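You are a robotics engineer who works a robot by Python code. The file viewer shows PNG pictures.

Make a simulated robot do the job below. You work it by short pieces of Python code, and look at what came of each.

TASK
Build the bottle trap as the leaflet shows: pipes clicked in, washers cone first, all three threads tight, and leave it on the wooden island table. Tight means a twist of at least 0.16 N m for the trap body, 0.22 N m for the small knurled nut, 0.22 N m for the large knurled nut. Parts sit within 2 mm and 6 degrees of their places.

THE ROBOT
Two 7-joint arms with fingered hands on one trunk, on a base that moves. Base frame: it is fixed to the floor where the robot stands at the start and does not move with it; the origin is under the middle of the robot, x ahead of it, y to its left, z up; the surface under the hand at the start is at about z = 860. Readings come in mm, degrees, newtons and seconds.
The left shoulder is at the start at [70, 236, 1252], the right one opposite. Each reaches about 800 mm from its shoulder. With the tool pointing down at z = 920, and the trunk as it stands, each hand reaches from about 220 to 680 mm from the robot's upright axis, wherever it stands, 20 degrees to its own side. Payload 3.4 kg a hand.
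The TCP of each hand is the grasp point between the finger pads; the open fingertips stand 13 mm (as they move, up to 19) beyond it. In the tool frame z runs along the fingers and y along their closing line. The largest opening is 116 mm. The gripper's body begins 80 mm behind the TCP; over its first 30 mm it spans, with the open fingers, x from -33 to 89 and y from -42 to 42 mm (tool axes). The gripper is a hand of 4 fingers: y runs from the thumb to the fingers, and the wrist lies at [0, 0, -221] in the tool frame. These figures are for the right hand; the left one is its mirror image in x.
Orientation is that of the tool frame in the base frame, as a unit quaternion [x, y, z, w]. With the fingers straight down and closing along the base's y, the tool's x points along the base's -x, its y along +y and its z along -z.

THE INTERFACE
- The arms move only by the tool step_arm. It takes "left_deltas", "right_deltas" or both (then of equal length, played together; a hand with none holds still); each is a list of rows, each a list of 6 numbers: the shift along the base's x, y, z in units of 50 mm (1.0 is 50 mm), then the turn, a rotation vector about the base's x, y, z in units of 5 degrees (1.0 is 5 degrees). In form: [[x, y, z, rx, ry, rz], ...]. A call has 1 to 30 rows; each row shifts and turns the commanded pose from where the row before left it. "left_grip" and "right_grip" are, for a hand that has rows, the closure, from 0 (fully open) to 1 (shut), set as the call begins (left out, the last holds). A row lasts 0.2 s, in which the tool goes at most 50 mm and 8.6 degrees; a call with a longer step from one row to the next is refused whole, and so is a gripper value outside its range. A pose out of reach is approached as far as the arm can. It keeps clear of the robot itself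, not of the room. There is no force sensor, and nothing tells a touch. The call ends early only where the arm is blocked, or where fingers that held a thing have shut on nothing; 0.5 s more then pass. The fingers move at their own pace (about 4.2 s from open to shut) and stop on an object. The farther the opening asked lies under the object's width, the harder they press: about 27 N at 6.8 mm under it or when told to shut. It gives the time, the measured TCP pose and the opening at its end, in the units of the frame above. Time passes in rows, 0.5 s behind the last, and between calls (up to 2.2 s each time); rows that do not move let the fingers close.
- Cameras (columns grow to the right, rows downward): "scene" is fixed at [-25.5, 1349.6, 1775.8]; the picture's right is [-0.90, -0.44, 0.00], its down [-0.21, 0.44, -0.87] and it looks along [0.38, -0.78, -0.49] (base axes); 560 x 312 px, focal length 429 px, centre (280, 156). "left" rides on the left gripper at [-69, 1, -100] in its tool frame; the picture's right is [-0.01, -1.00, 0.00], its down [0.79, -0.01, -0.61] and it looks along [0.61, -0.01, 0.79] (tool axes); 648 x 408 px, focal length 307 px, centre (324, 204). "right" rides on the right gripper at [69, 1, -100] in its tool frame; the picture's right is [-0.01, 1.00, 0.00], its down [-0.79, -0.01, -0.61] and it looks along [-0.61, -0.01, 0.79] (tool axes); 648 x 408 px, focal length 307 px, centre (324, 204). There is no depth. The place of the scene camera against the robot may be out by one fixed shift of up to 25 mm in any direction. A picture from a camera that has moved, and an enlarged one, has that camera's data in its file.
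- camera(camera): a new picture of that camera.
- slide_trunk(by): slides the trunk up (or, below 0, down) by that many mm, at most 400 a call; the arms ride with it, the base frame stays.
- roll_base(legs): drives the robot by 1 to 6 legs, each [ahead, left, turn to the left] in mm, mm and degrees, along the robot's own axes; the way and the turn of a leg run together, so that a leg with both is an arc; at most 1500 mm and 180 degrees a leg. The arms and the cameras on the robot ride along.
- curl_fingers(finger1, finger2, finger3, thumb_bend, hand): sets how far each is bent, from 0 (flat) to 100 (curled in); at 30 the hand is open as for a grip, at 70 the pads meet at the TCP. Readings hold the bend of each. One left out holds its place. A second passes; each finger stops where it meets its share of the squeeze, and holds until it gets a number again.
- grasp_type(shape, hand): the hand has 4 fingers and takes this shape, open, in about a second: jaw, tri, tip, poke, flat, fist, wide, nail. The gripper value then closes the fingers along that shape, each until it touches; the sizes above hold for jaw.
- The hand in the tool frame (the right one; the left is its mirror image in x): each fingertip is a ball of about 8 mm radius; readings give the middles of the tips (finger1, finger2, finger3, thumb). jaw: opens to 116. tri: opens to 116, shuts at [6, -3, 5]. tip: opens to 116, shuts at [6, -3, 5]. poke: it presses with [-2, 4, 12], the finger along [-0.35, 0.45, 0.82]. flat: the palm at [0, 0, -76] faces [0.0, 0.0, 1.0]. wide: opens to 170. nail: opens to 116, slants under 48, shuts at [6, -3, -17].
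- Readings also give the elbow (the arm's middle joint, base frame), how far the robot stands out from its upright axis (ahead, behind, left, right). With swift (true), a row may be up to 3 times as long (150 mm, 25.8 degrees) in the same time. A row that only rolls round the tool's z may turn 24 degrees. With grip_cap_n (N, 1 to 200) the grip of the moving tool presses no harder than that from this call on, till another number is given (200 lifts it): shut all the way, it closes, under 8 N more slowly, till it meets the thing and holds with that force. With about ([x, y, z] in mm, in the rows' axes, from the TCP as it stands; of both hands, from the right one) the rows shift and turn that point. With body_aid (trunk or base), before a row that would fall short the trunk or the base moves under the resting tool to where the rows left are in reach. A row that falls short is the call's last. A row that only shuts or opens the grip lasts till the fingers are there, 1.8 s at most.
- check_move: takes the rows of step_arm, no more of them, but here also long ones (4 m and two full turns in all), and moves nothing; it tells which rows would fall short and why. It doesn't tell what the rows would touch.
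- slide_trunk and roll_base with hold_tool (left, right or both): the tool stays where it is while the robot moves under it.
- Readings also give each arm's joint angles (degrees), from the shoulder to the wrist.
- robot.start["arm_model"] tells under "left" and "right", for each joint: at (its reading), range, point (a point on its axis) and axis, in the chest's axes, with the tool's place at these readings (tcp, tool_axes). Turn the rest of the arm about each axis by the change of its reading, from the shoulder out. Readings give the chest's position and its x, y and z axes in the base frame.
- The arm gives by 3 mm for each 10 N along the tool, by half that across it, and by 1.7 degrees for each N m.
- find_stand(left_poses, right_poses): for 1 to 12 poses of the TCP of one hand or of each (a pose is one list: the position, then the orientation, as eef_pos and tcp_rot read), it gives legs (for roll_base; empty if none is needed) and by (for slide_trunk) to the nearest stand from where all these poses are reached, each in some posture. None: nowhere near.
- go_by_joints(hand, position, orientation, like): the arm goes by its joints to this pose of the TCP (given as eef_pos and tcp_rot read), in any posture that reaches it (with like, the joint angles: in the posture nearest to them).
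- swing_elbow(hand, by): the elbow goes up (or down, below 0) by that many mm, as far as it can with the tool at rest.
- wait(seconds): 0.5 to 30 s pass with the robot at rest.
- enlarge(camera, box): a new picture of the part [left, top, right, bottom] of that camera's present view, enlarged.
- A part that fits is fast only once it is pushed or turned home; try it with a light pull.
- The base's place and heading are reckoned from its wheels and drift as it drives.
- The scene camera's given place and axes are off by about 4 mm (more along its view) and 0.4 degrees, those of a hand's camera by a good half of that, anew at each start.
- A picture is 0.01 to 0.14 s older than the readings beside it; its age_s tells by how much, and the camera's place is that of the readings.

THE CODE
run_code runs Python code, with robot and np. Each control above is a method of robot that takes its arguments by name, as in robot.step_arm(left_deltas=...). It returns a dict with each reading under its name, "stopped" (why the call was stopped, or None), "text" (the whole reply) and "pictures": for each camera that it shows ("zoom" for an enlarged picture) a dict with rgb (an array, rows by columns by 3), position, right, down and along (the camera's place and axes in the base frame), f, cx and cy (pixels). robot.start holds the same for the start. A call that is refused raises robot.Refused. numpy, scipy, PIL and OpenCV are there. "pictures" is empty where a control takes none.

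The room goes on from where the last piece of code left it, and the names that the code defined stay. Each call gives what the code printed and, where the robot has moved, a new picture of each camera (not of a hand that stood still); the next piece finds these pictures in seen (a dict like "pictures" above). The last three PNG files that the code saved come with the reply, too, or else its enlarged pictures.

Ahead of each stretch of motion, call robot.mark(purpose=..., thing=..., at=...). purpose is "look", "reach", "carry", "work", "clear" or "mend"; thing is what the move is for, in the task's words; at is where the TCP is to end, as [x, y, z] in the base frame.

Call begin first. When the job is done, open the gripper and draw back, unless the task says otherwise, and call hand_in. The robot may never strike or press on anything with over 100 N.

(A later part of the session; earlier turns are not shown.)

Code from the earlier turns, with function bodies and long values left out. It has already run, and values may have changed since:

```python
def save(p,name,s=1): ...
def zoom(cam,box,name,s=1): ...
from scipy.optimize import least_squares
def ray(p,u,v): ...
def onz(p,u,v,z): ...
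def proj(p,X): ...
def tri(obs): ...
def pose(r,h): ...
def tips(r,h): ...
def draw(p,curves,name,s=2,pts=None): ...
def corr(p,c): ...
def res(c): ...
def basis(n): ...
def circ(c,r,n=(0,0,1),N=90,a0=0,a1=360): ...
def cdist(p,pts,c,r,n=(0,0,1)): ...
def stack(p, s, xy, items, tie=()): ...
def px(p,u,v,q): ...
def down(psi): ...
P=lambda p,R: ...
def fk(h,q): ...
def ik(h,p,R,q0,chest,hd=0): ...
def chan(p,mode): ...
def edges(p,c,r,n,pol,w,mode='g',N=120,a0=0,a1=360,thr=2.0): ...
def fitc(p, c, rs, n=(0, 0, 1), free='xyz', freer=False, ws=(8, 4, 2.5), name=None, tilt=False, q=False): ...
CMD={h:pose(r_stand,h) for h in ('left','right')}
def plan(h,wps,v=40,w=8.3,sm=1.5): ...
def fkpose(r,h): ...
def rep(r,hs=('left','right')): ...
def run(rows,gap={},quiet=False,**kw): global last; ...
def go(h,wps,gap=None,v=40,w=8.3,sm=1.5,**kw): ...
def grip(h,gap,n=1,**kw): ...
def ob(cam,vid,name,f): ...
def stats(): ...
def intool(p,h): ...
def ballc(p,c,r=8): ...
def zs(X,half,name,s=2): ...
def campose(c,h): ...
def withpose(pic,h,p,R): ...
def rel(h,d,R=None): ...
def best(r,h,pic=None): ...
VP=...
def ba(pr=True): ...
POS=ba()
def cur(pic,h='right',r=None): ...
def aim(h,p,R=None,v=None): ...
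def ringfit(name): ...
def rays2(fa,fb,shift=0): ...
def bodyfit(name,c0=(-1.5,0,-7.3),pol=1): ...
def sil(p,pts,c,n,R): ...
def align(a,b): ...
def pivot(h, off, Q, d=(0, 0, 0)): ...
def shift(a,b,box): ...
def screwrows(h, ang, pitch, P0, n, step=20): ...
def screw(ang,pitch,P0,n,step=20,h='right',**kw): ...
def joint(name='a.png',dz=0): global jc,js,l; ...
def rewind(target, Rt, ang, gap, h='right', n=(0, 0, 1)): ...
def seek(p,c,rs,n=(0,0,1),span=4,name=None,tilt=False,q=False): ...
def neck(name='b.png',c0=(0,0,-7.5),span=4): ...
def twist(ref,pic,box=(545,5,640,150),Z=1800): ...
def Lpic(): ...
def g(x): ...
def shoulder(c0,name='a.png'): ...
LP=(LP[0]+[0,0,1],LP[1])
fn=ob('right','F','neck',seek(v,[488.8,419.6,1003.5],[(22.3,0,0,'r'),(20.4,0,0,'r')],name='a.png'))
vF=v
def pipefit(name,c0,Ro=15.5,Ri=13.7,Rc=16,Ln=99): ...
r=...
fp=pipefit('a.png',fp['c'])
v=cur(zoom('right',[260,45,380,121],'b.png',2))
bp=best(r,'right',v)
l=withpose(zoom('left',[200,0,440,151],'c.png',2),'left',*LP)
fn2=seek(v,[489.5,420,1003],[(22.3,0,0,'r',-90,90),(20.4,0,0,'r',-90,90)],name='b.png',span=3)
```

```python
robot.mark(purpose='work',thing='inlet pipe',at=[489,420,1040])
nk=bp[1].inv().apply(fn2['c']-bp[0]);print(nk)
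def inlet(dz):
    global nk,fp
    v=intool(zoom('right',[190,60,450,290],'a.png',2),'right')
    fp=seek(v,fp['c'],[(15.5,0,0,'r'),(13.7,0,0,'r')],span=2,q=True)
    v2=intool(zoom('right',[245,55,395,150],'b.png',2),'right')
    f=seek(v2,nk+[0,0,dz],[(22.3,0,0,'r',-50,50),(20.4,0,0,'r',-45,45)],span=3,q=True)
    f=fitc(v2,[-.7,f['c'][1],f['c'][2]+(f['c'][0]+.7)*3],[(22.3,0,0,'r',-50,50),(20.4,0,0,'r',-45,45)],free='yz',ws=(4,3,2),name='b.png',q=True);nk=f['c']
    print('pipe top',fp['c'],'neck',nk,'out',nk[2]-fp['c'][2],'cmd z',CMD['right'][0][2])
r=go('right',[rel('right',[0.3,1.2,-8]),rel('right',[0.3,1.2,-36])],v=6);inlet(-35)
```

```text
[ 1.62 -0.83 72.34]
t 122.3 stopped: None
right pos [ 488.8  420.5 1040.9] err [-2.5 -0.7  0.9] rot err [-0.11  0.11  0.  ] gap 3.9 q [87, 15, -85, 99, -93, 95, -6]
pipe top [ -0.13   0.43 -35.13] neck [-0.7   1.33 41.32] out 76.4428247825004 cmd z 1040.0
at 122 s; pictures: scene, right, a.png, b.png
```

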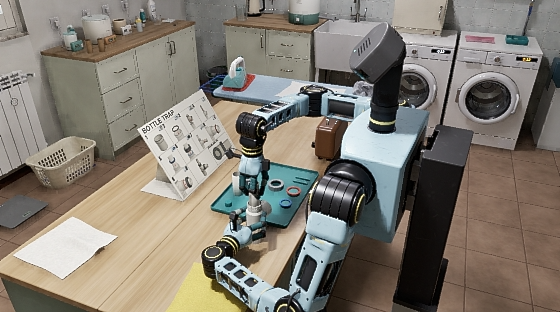

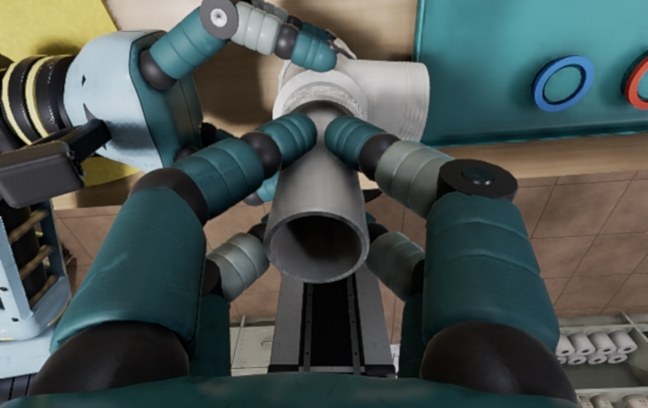

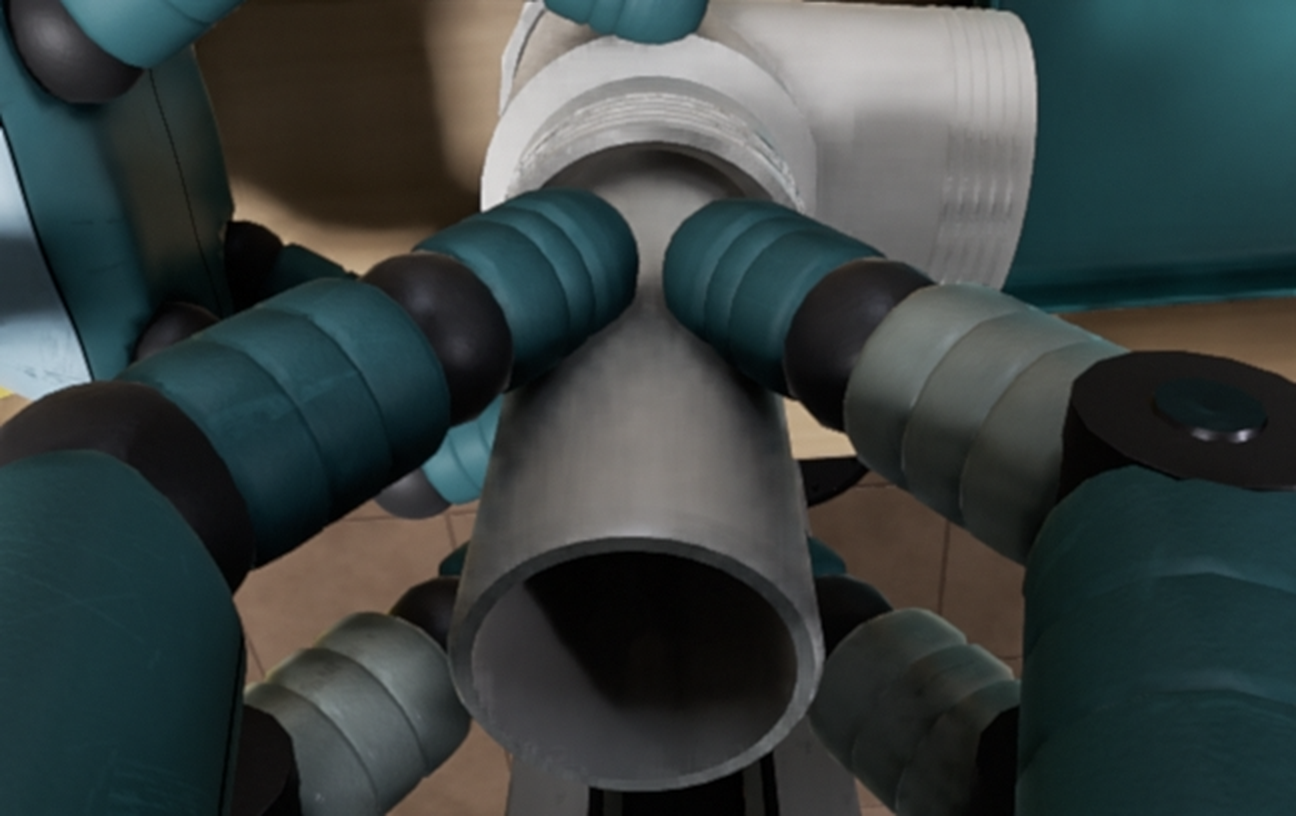

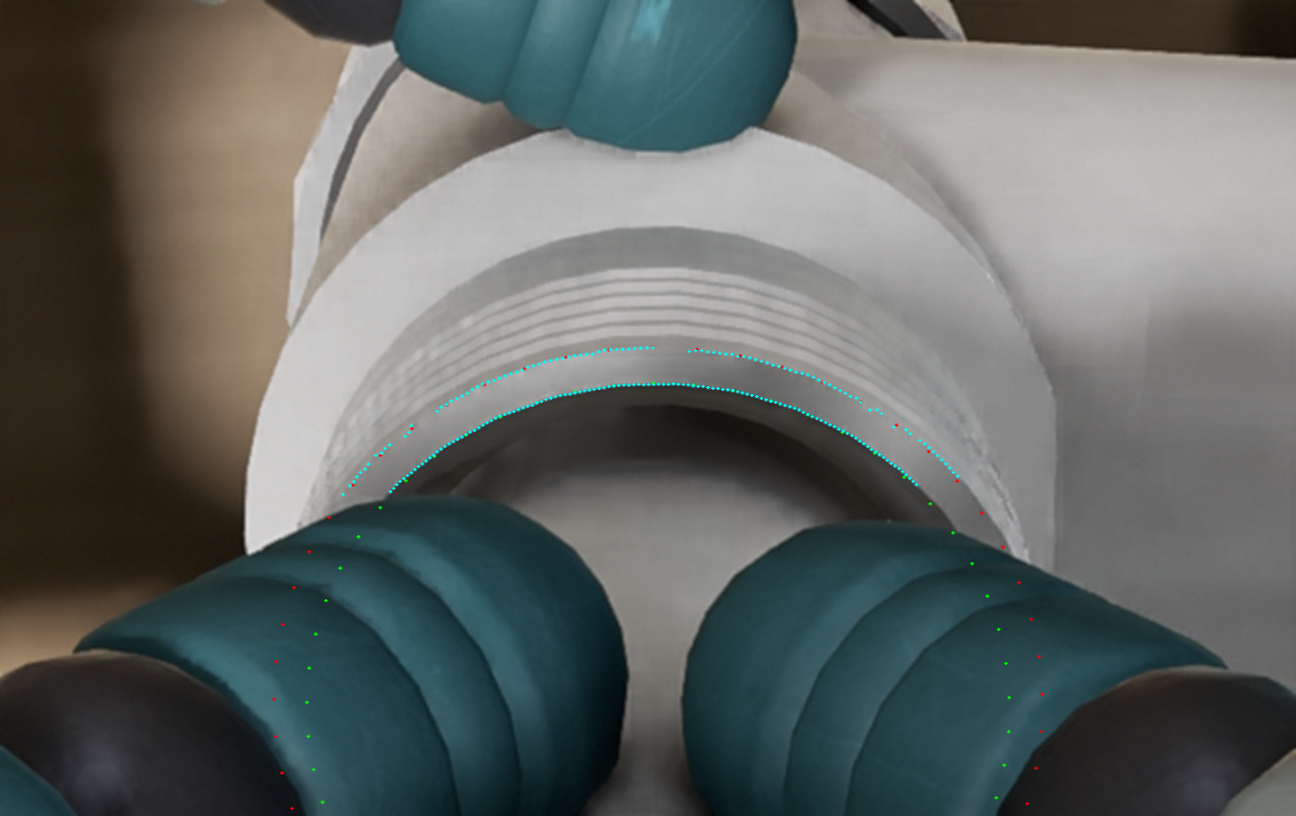

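```python
r=go('right',[rel('right',[0,0,-5])],v=2);inlet(-1.5)
r=go('right',[rel('right',[0,0,-4])],v=2);inlet(-1)
```

```text
t 123.3 stopped: None
right pos [ 488.2  419.9 1038.7] err [-3.1 -1.3  3.7] rot err [-0.    0.11  0.  ] gap 3.9 q [86, 15, -85, 100, -93, 95, -7]
pipe top [  0.17   0.7  -35.82] neck [-0.7   0.55 39.45] out 75.27589523640809 cmd z 1035.0
t 124.4 stopped: None
right pos [ 488.   420.6 1037.6] err [-3.3 -0.6  6.6] rot err [-0.11 -0.   -0.11] gap 3.8 q [86, 15, -85, 99, -93, 95, -7]
pipe top [  0.09   0.61 -36.65] neck [-0.7   0.63 38.47] out 75.11512190794087 cmd z 1031.0
at 124 s; pictures: scene, a.png, b.png
```

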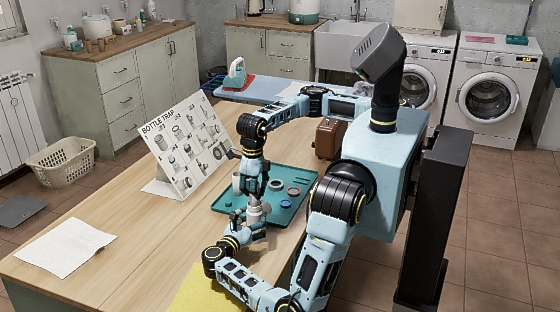

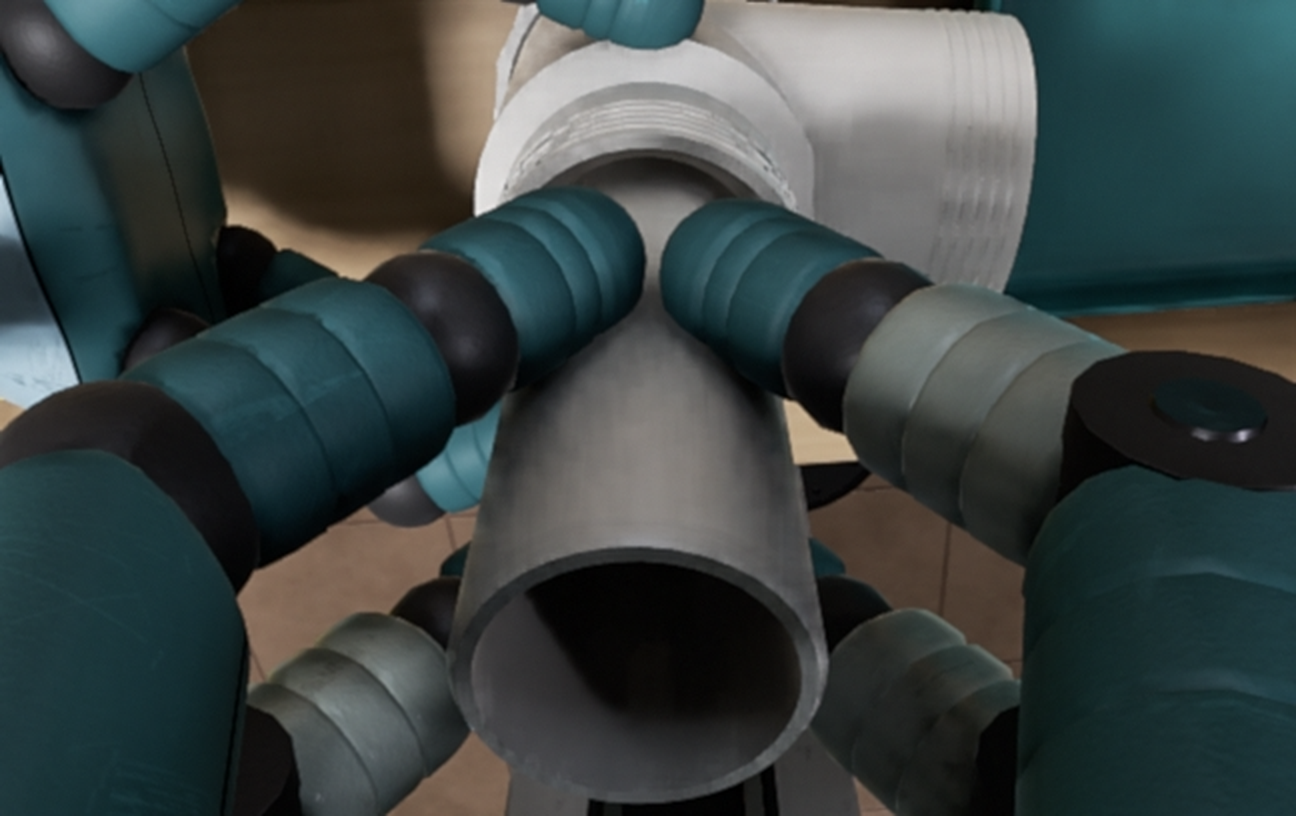

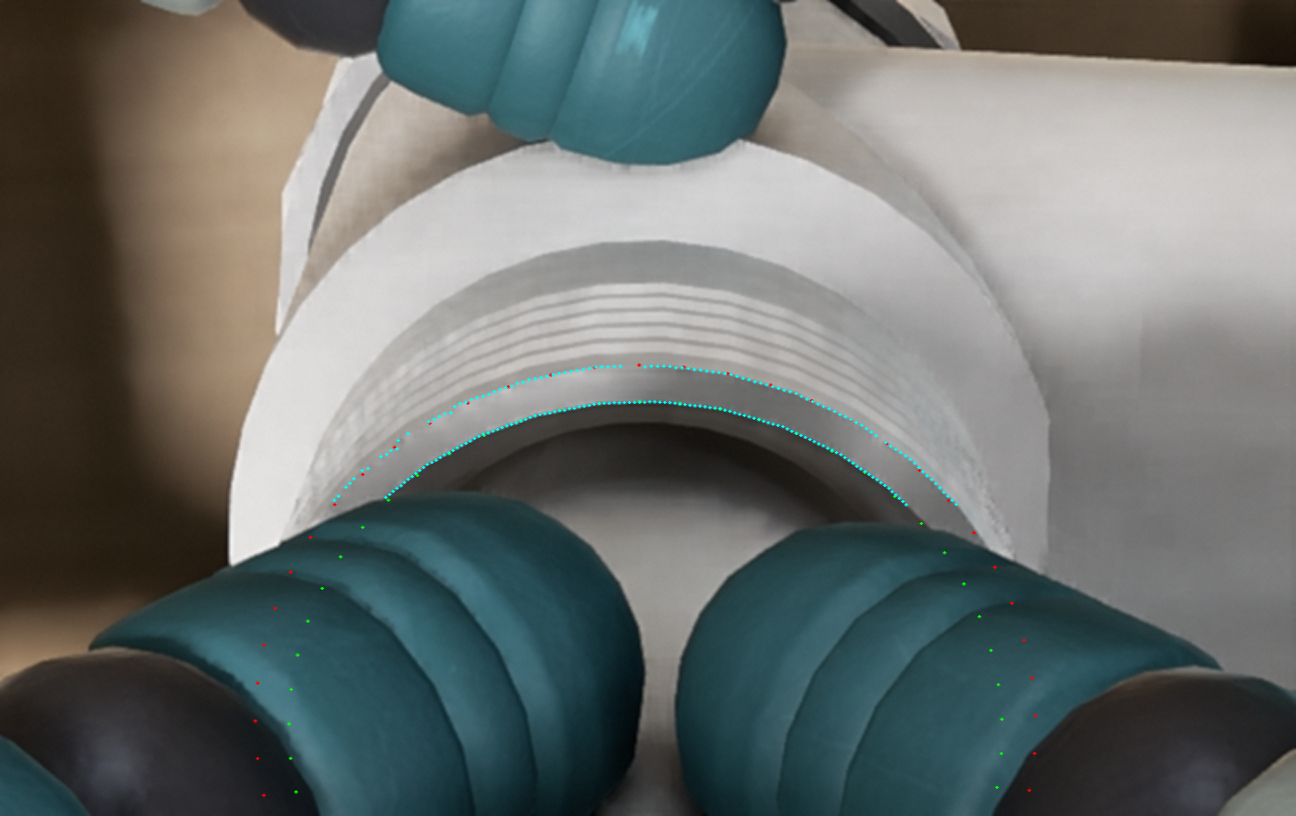

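```python
lz0=zoom('left',[20,10,320,199],'c.png',2)
r=go('right',[rel('right',[0,0,10.5])],v=3);inlet(1)
lz=zoom('left',[20,10,320,199],'c.png',2);print(shift(lz0,lz,(330,200,760,480)))
```

```text
t 125.9 stopped: None
right pos [ 488.5  419.1 1041.2] err [-2.8 -2.1 -0.3] rot err [-0.34  0.23 -0.23] gap 4.2 q [87, 15, -85, 99, -92, 95, -7]
pipe top [ -0.68  -0.26 -35.05] neck [-0.7  -0.25 39.83] out 74.87555983078036 cmd z 1041.5
[2.79 3.15 0.95]
at 126 s; pictures: scene, left, a.png, b.png, c.png
```

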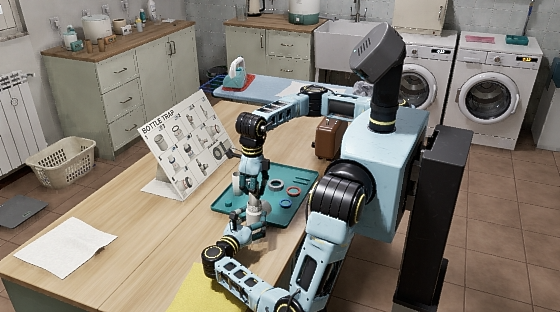

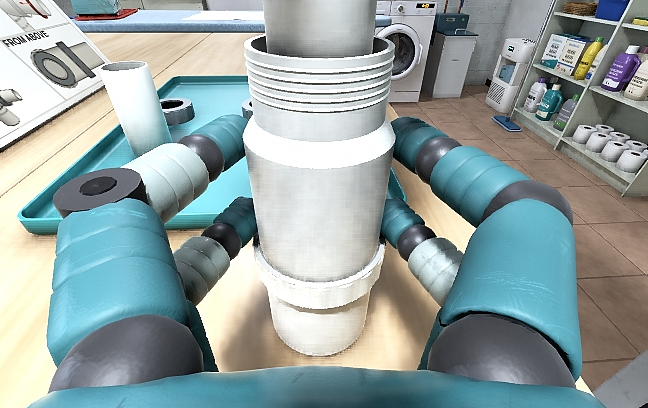

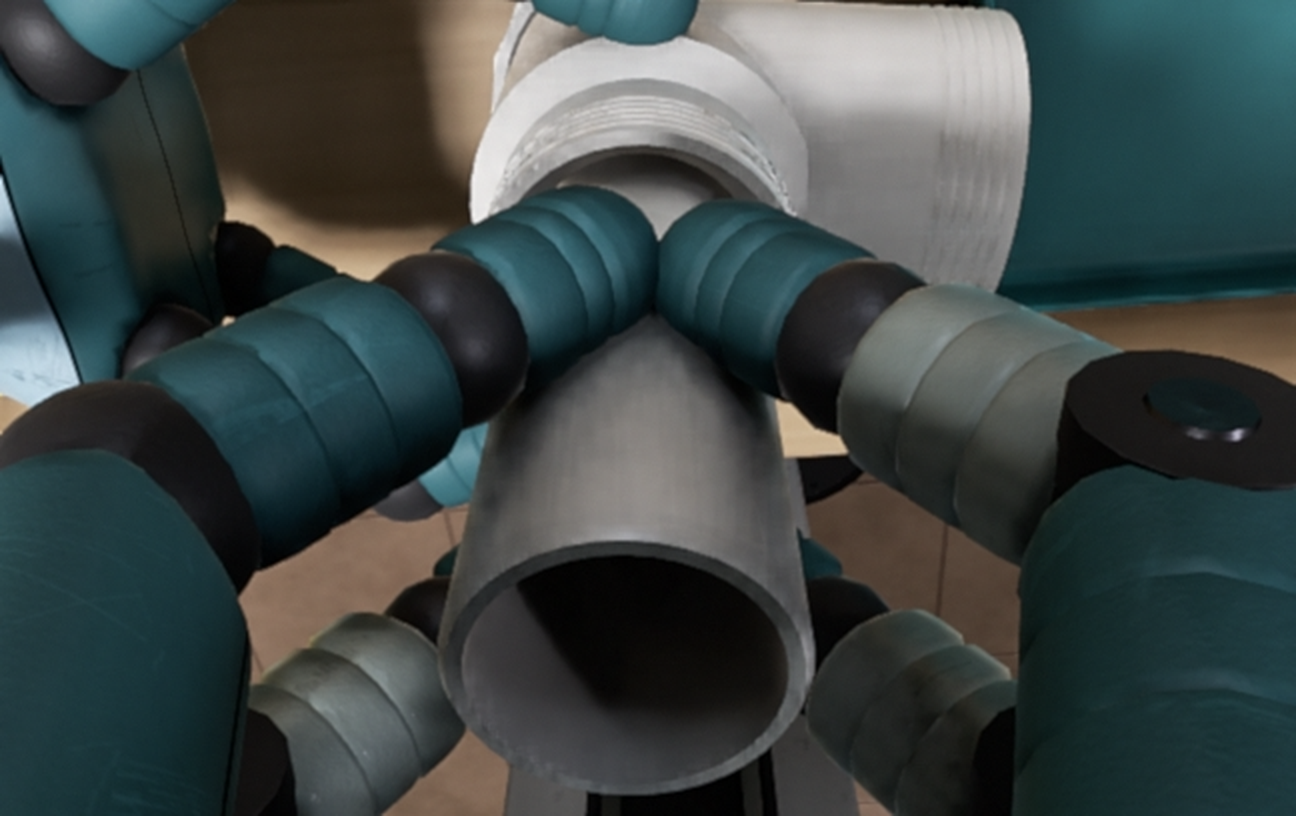

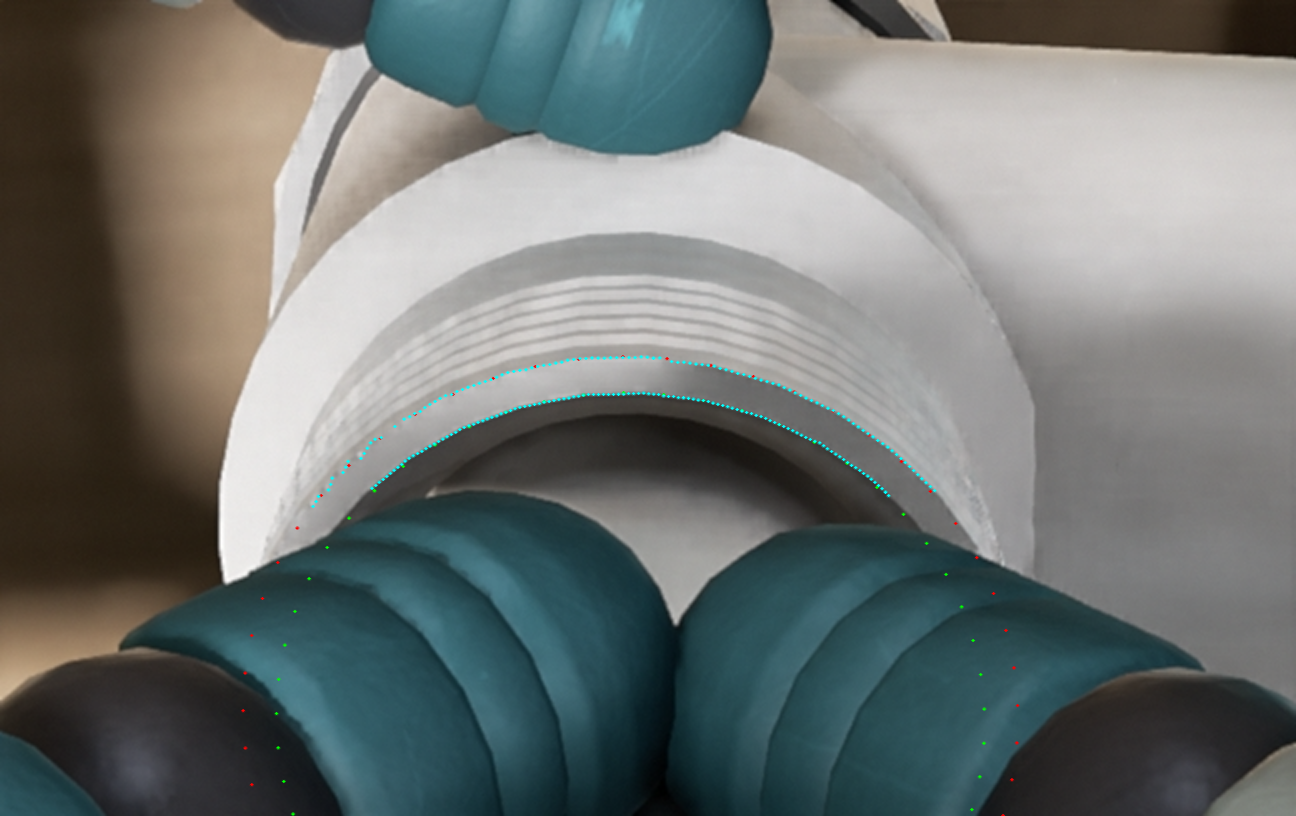

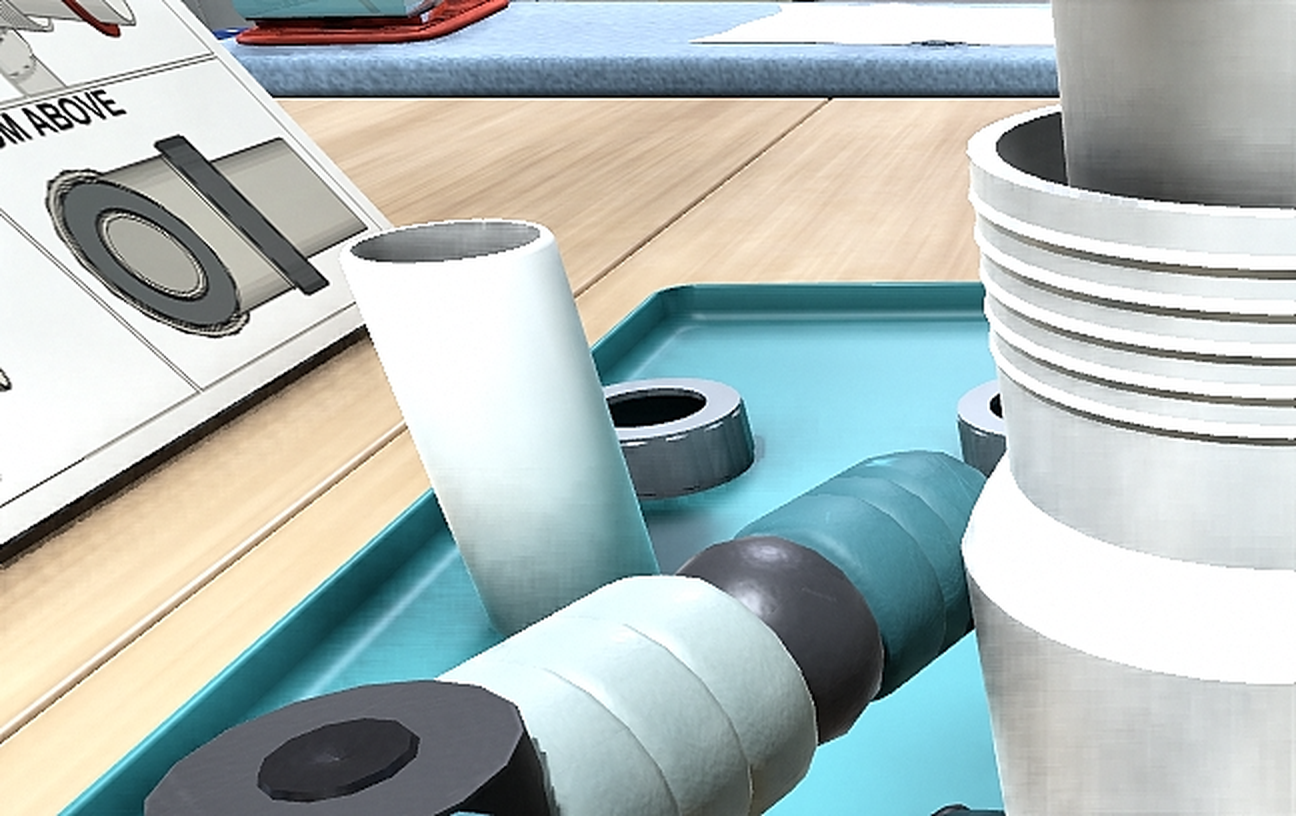

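```python
robot.mark(purpose='clear',thing='inlet pipe',at=[489,420,1103])
r=run({'right':[[0.]*6]*3+plan('right',[rel('right',[0.5,0.5,62])],v=22)},{'right':44},quiet=True)
v=cur(zoom('right',[190,40,450,204],'a.png',2));bp=best(r,'right',v);print(bp[0],bp[0]-CMD['right'][0])
ft=seek(v,[489.3,420,1073.5],[(15.5,0,0,'r'),(13.7,0,0,'r')],name='a.png');PT=ft['c']
robot.mark(purpose='reach',thing='blue washer',at=[478,219,882])
r=go('right',[([486,340,1103],None),([481,240,1040],None),([480.3,219,960],None),([480.3,219,915],None,20)],v=42)
v=cur(zoom('right',[190,40,450,204],'b.png',2));bp=best(r,'right',v);print(bp[0])
fw=seek(v,POS['blue'],[(22.4,0,1,'b',90,270),(16.5,0,0,'b'),(22.4,0,0,'b',-90,90)],name='b.png')
s=zs([489,420,1020],22,'c.png')
def g(x): return seek(s,x[0],x[1],span=5,q=True)
a=fitc(s,g((PT,[(13.7,0,-1,'r')]))['c'],[(13.7,0,-1,'r')],ws=(2,))
b=fitc(s,g(([489.3,420,1003.5],[(20.4,0,-1,'r',20,220)]))['c'],[(20.4,0,-1,'r',20,220)],ws=(2,))
def vsep(p,A,B,n=np.array([0,0,1.]),ref=None):
    o=p['position'];B2=o+(B-o)*np.linalg.norm(np.array(ref)-o)/np.linalg.norm(B-o)
    so=least_squares(lambda x:proj(p,B2+x[0]*n)-proj(p,A),[50.]);return so.x[0],so.fun
print(vsep(s,a['c'],b['c'],ref=[489.3,420,1003.5]))
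```

```text
[ 488.41  421.5  1102.  ] [-3.39 -0.2  -1.5 ]
c [ 488.18  419.88 1074.81] r [15.5 13.7]  pts [91, 120] med 0.24
t 131.9 stopped: None
right pos [477.6 217.9 913.6] err [-2.7 -1.1 -1.4] rot err [-0.11  0.11  0.  ] gap 44.4 q [73, 54, -92, 118, -107, 81, -25]
[476.83 217.83 913.7 ]
c [477.64 220.04 877.75] r [22.4 16.5 22.4]  pts [120, 88, 114] med 0.22
c [ 493.3   413.82 1069.51] r [13.7]  pts [120] med 0.24
c [ 483.41  431.89 1011.25] r [20.4]  pts [120] med 0.01
(np.float64(72.54859878731271), array([-0.96,  0.04]))
at 132 s; pictures: scene, right, left, a.png, b.png, c.png
```

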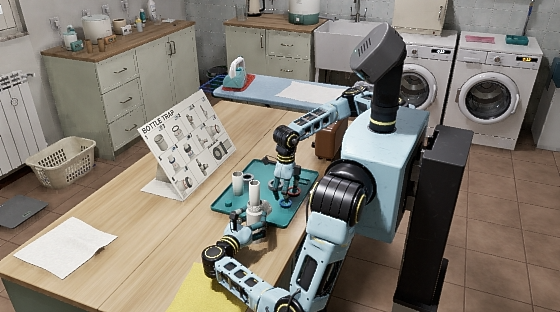

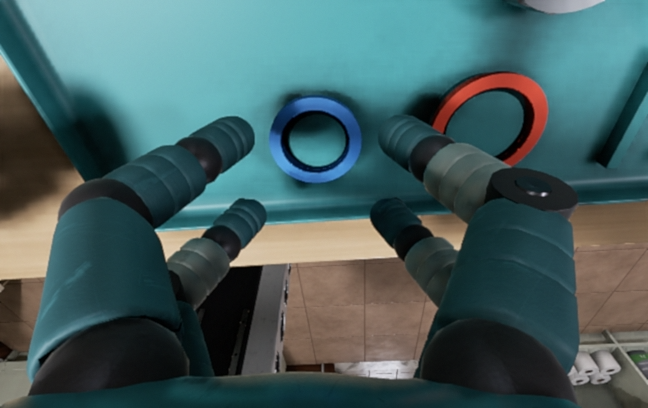

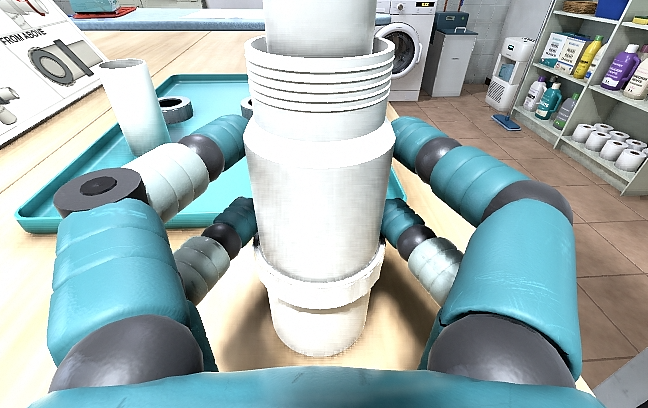

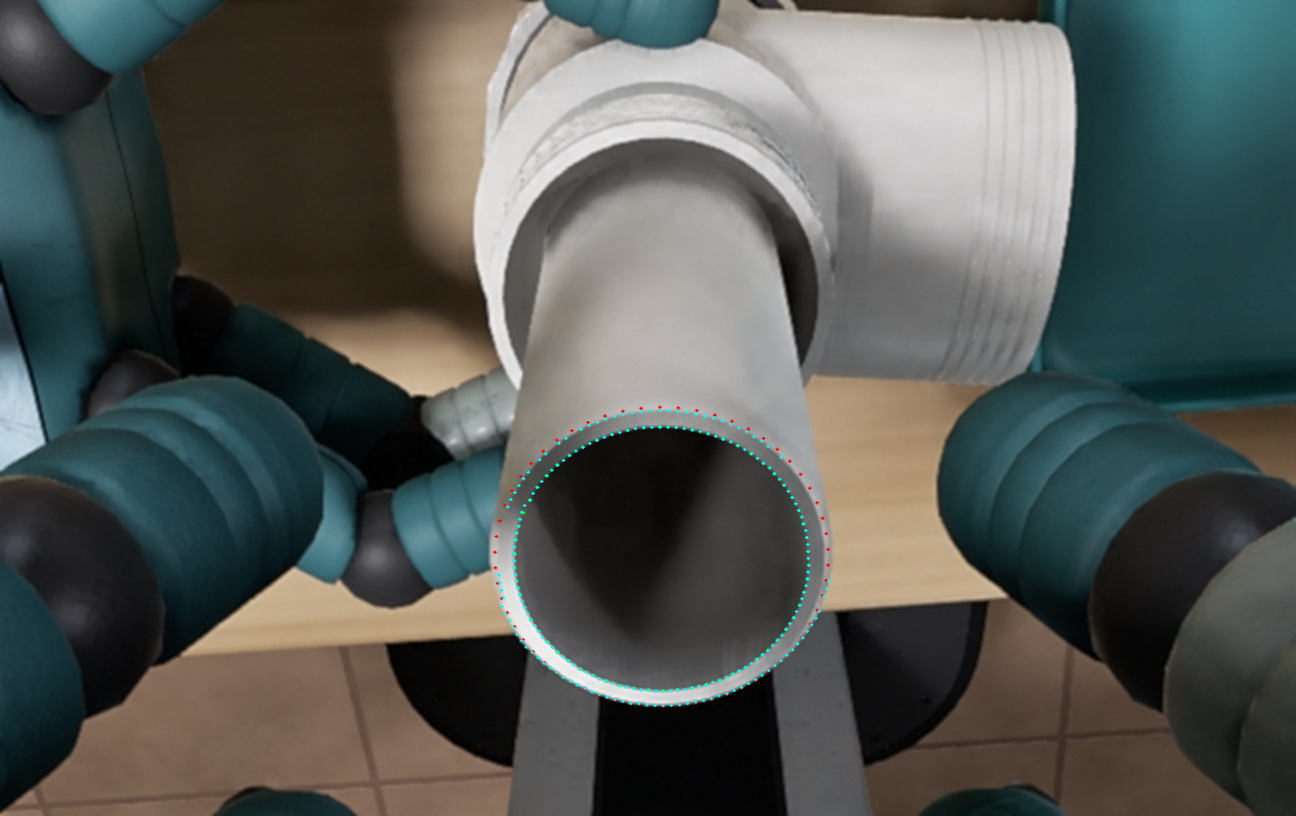

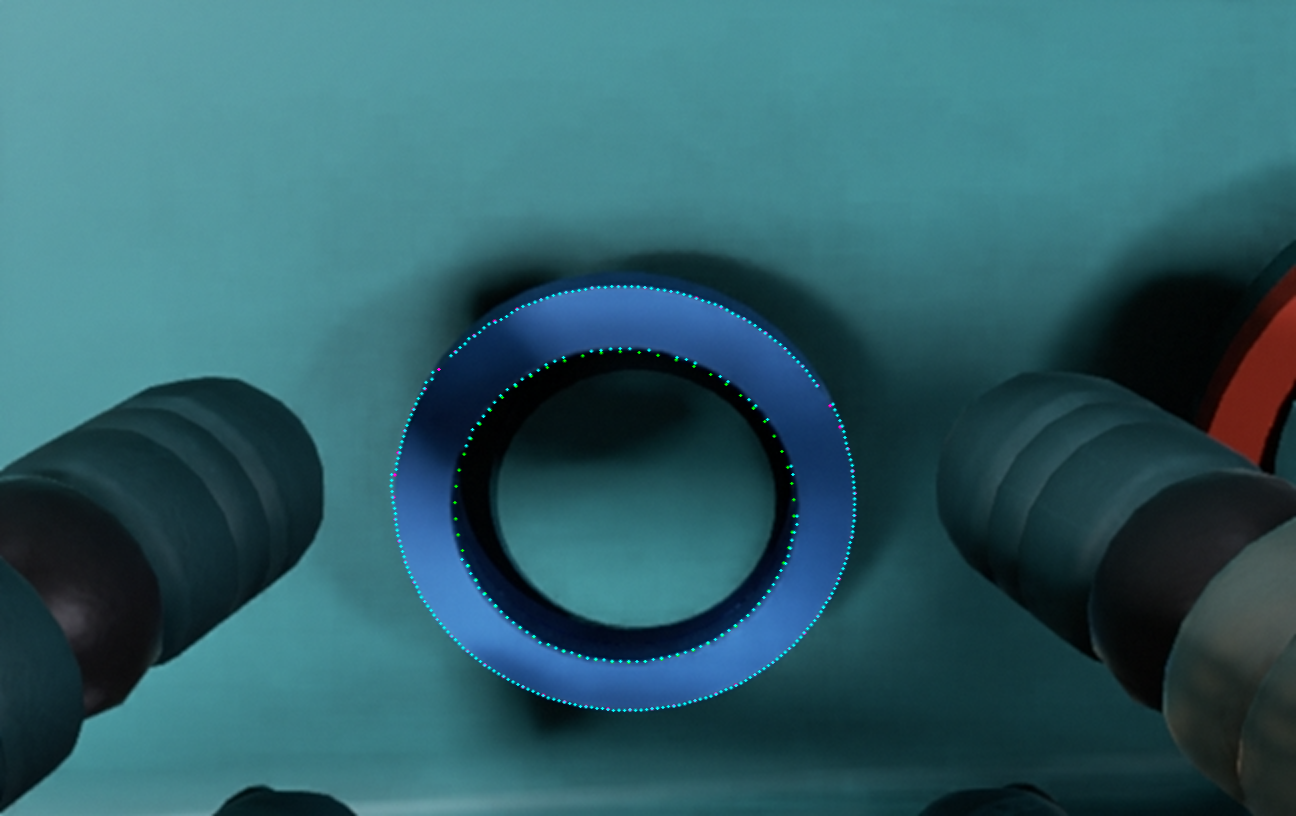

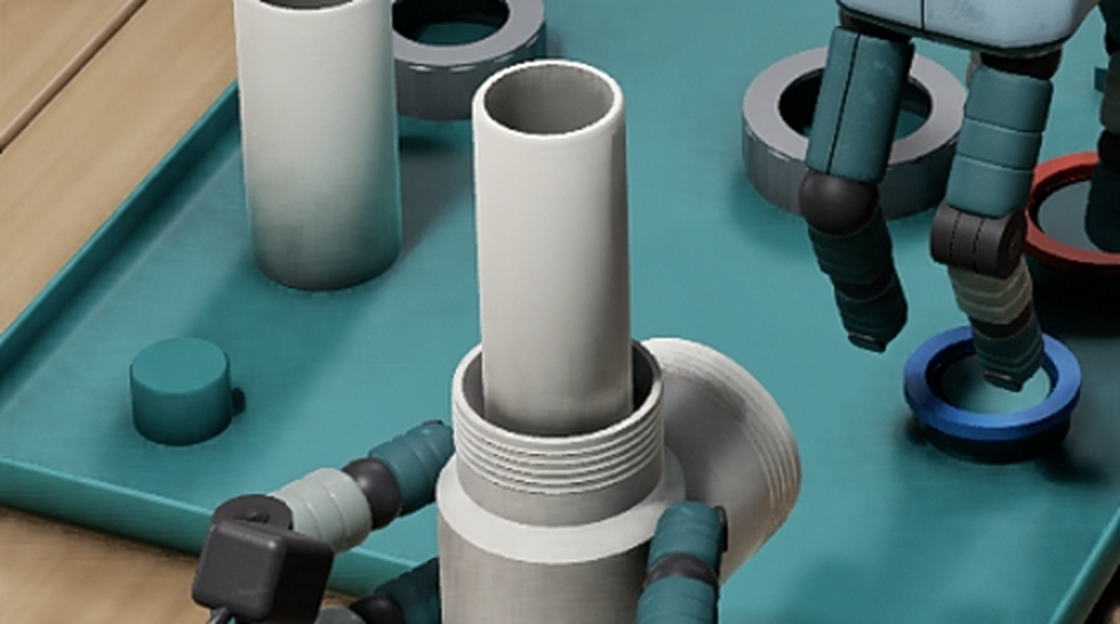

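```python
r=go('right',[aim('right',[478.0,219.7,881.7])],v=12)
r=grip('right',0,grip_cap_n=6);print(r['right_fingertips'])
def washfit(name,c0,Ro=22.3,Ri=16.5,m='b',span=3):
    v=intool(zoom('right',[190,80,450,244],name,2),'right')
    return seek(v,c0,[(Ro,0,0,m,-25,25),(Ro,0,0,m,70,290),(Ri,0,0,m)],name=name,tilt=True,span=span)
fw=washfit('a.png',[0,0,3])
robot.mark(purpose='carry',thing='blue washer',at=[489,420,1010])
r=go('right',[rel('right',[0,0,22])],v=9);print(r['right_fingertips'])
fw=washfit('b.png',fw['c'])
```

```text
t 133.3 stopped: None
right pos [478.1 220.8 884.6] err [-3.05  0.53  1.68] rot err [-0.11  0.11  0.  ] gap 44.4 q [70, 52, -94, 115, -110, 77, -26]
t 134.7 stopped: None
right pos [478.2 220.8 885. ] err [-2.95  0.53  2.08] rot err [-0.11  0.11  0.  ] gap 24.9 q [70, 53, -94, 115, -110, 78, -26]
[[18.6, 21.4, 3.5], [-18.3, 22.1, 5.0], [-18.7, -20.3, 4.1], [19.7, -18.0, 4.4]]
c [-0.79  0.8   4.99] r [22.3 22.3 16.5] ('n', [0.004, -0.003, 1.0]) pts [120, 90, 90] med 0.25
t 136.1 stopped: None
right pos [480.1 220.1 905.6] err [-1.05 -0.17  0.68] rot err [-0.11  0.11  0.  ] gap 19.8 q [72, 53, -92, 117, -108, 80, -25]
[[18.5, 16.0, 3.0], [-18.4, 17.4, 4.0], [-18.9, -16.0, 4.4], [18.7, -13.6, 3.1]]
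c [-0.13  0.86  8.48] r [22.3 22.3 16.5] ('n', [0.034, 0.009, 0.999]) pts [101, 59, 76] med 0.26
at 136 s; pictures: scene, right, a.png, b.png
```

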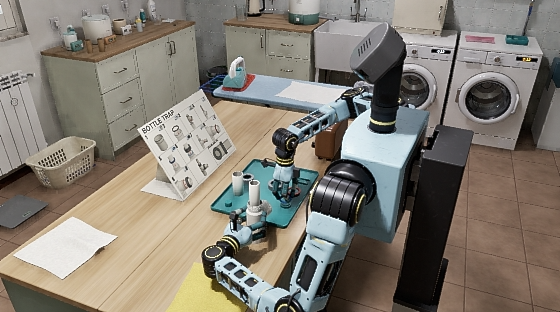

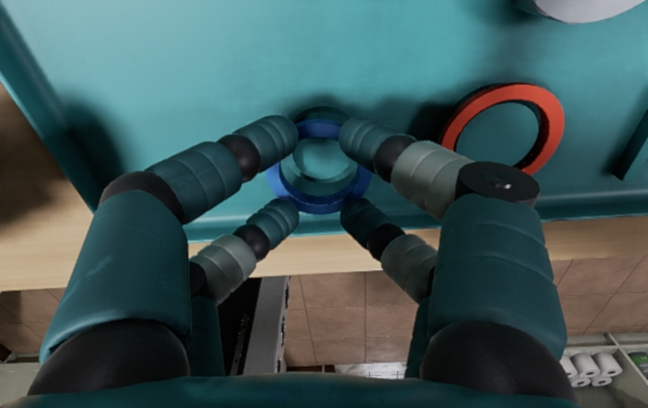

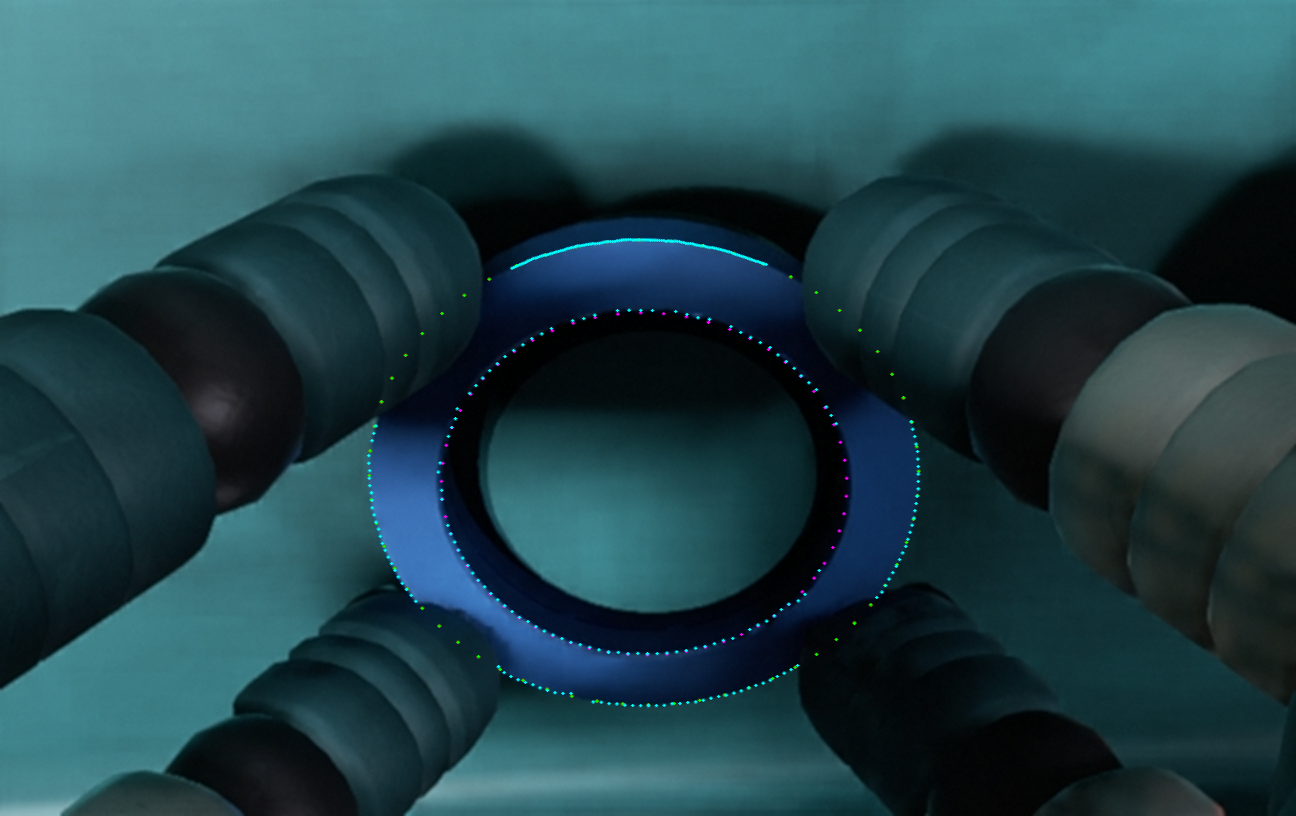

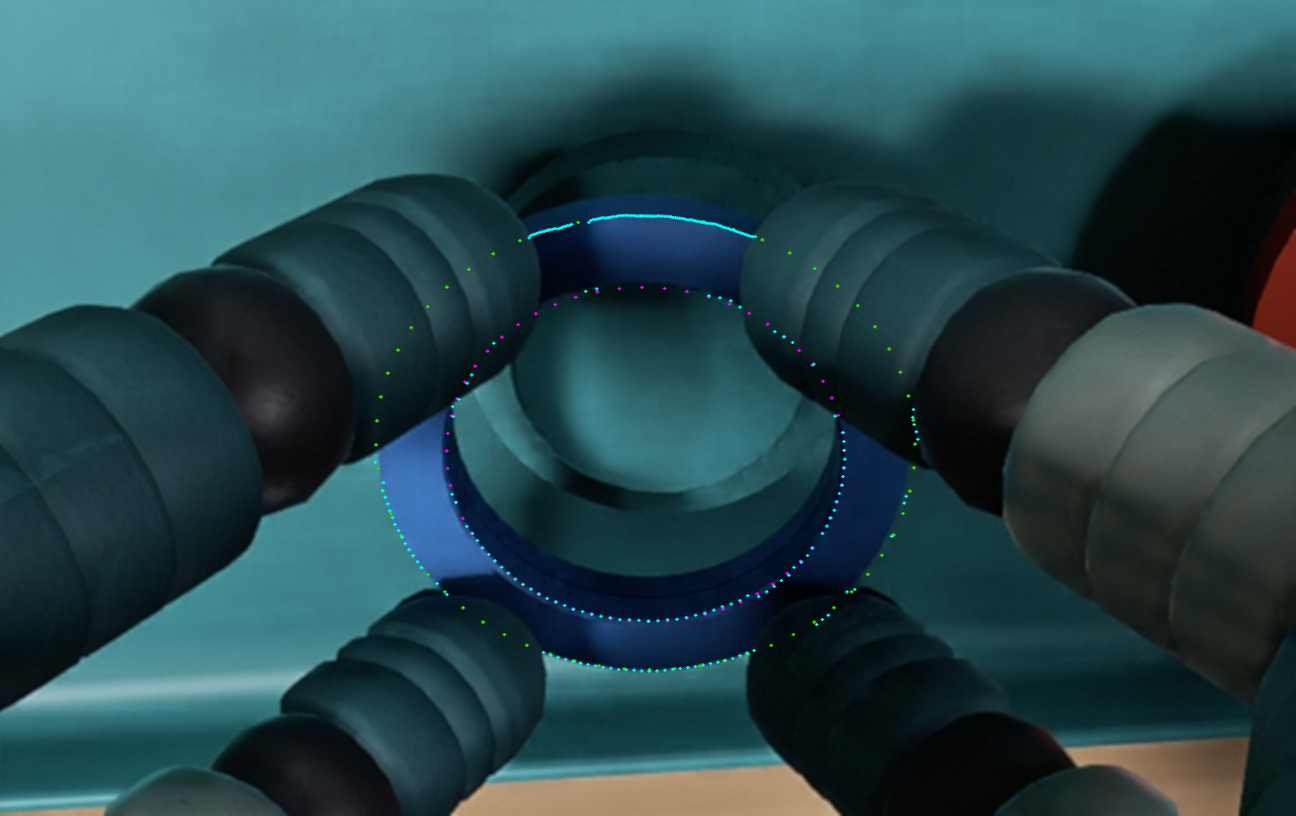

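```python
fw=washfit('a.png',fw['c'])
robot.mark(purpose='mend',thing='blue washer',at=[478,220,878])
r=go('right',[rel('right',[-1,0,-18])],v=9);print(r['right_fingertips']);fw=washfit('a.png',fw['c'])
r=grip('right',42);fw=washfit('b.png',fw['c'],span=4);print(best(r,'right')[0])
s=zs([478,220,885],12,'c.png')
```

```text
c [-0.97  0.67 10.03] r [22.3 22.3 16.5] ('n', [0.011, 0.001, 1.0]) pts [101, 62, 54] med 0.2
t 137.2 stopped: None
right pos [478.1 221.  889.4] err [-2.05  0.73  2.48] rot err [-0.11  0.11  0.  ] gap 19.7 q [70, 53, -94, 116, -110, 78, -26]
[[18.5, 16.0, 3.0], [-18.4, 17.4, 4.0], [-18.9, -16.0, 4.4], [18.7, -13.6, 3.1]]
c [-0.93  0.81  9.9 ] r [22.3 22.3 16.5] ('n', [0.005, -0.005, 1.0]) pts [97, 69, 76] med 0.26
t 138.2 stopped: None
right pos [478.9 221.4 887.6] err [-1.25  1.13  0.68] rot err [-0.11  0.11  0.  ] gap 42.7 q [70, 53, -94, 116, -110, 78, -26]
c [-0.36  0.79  7.9 ] r [22.3 22.3 16.5] ('n', [0.004, -0.006, 1.0]) pts [120, 106, 95] med 0.25
[478.48 221.52 887.44]
at 138 s; pictures: scene, right, a.png, b.png, c.png
```

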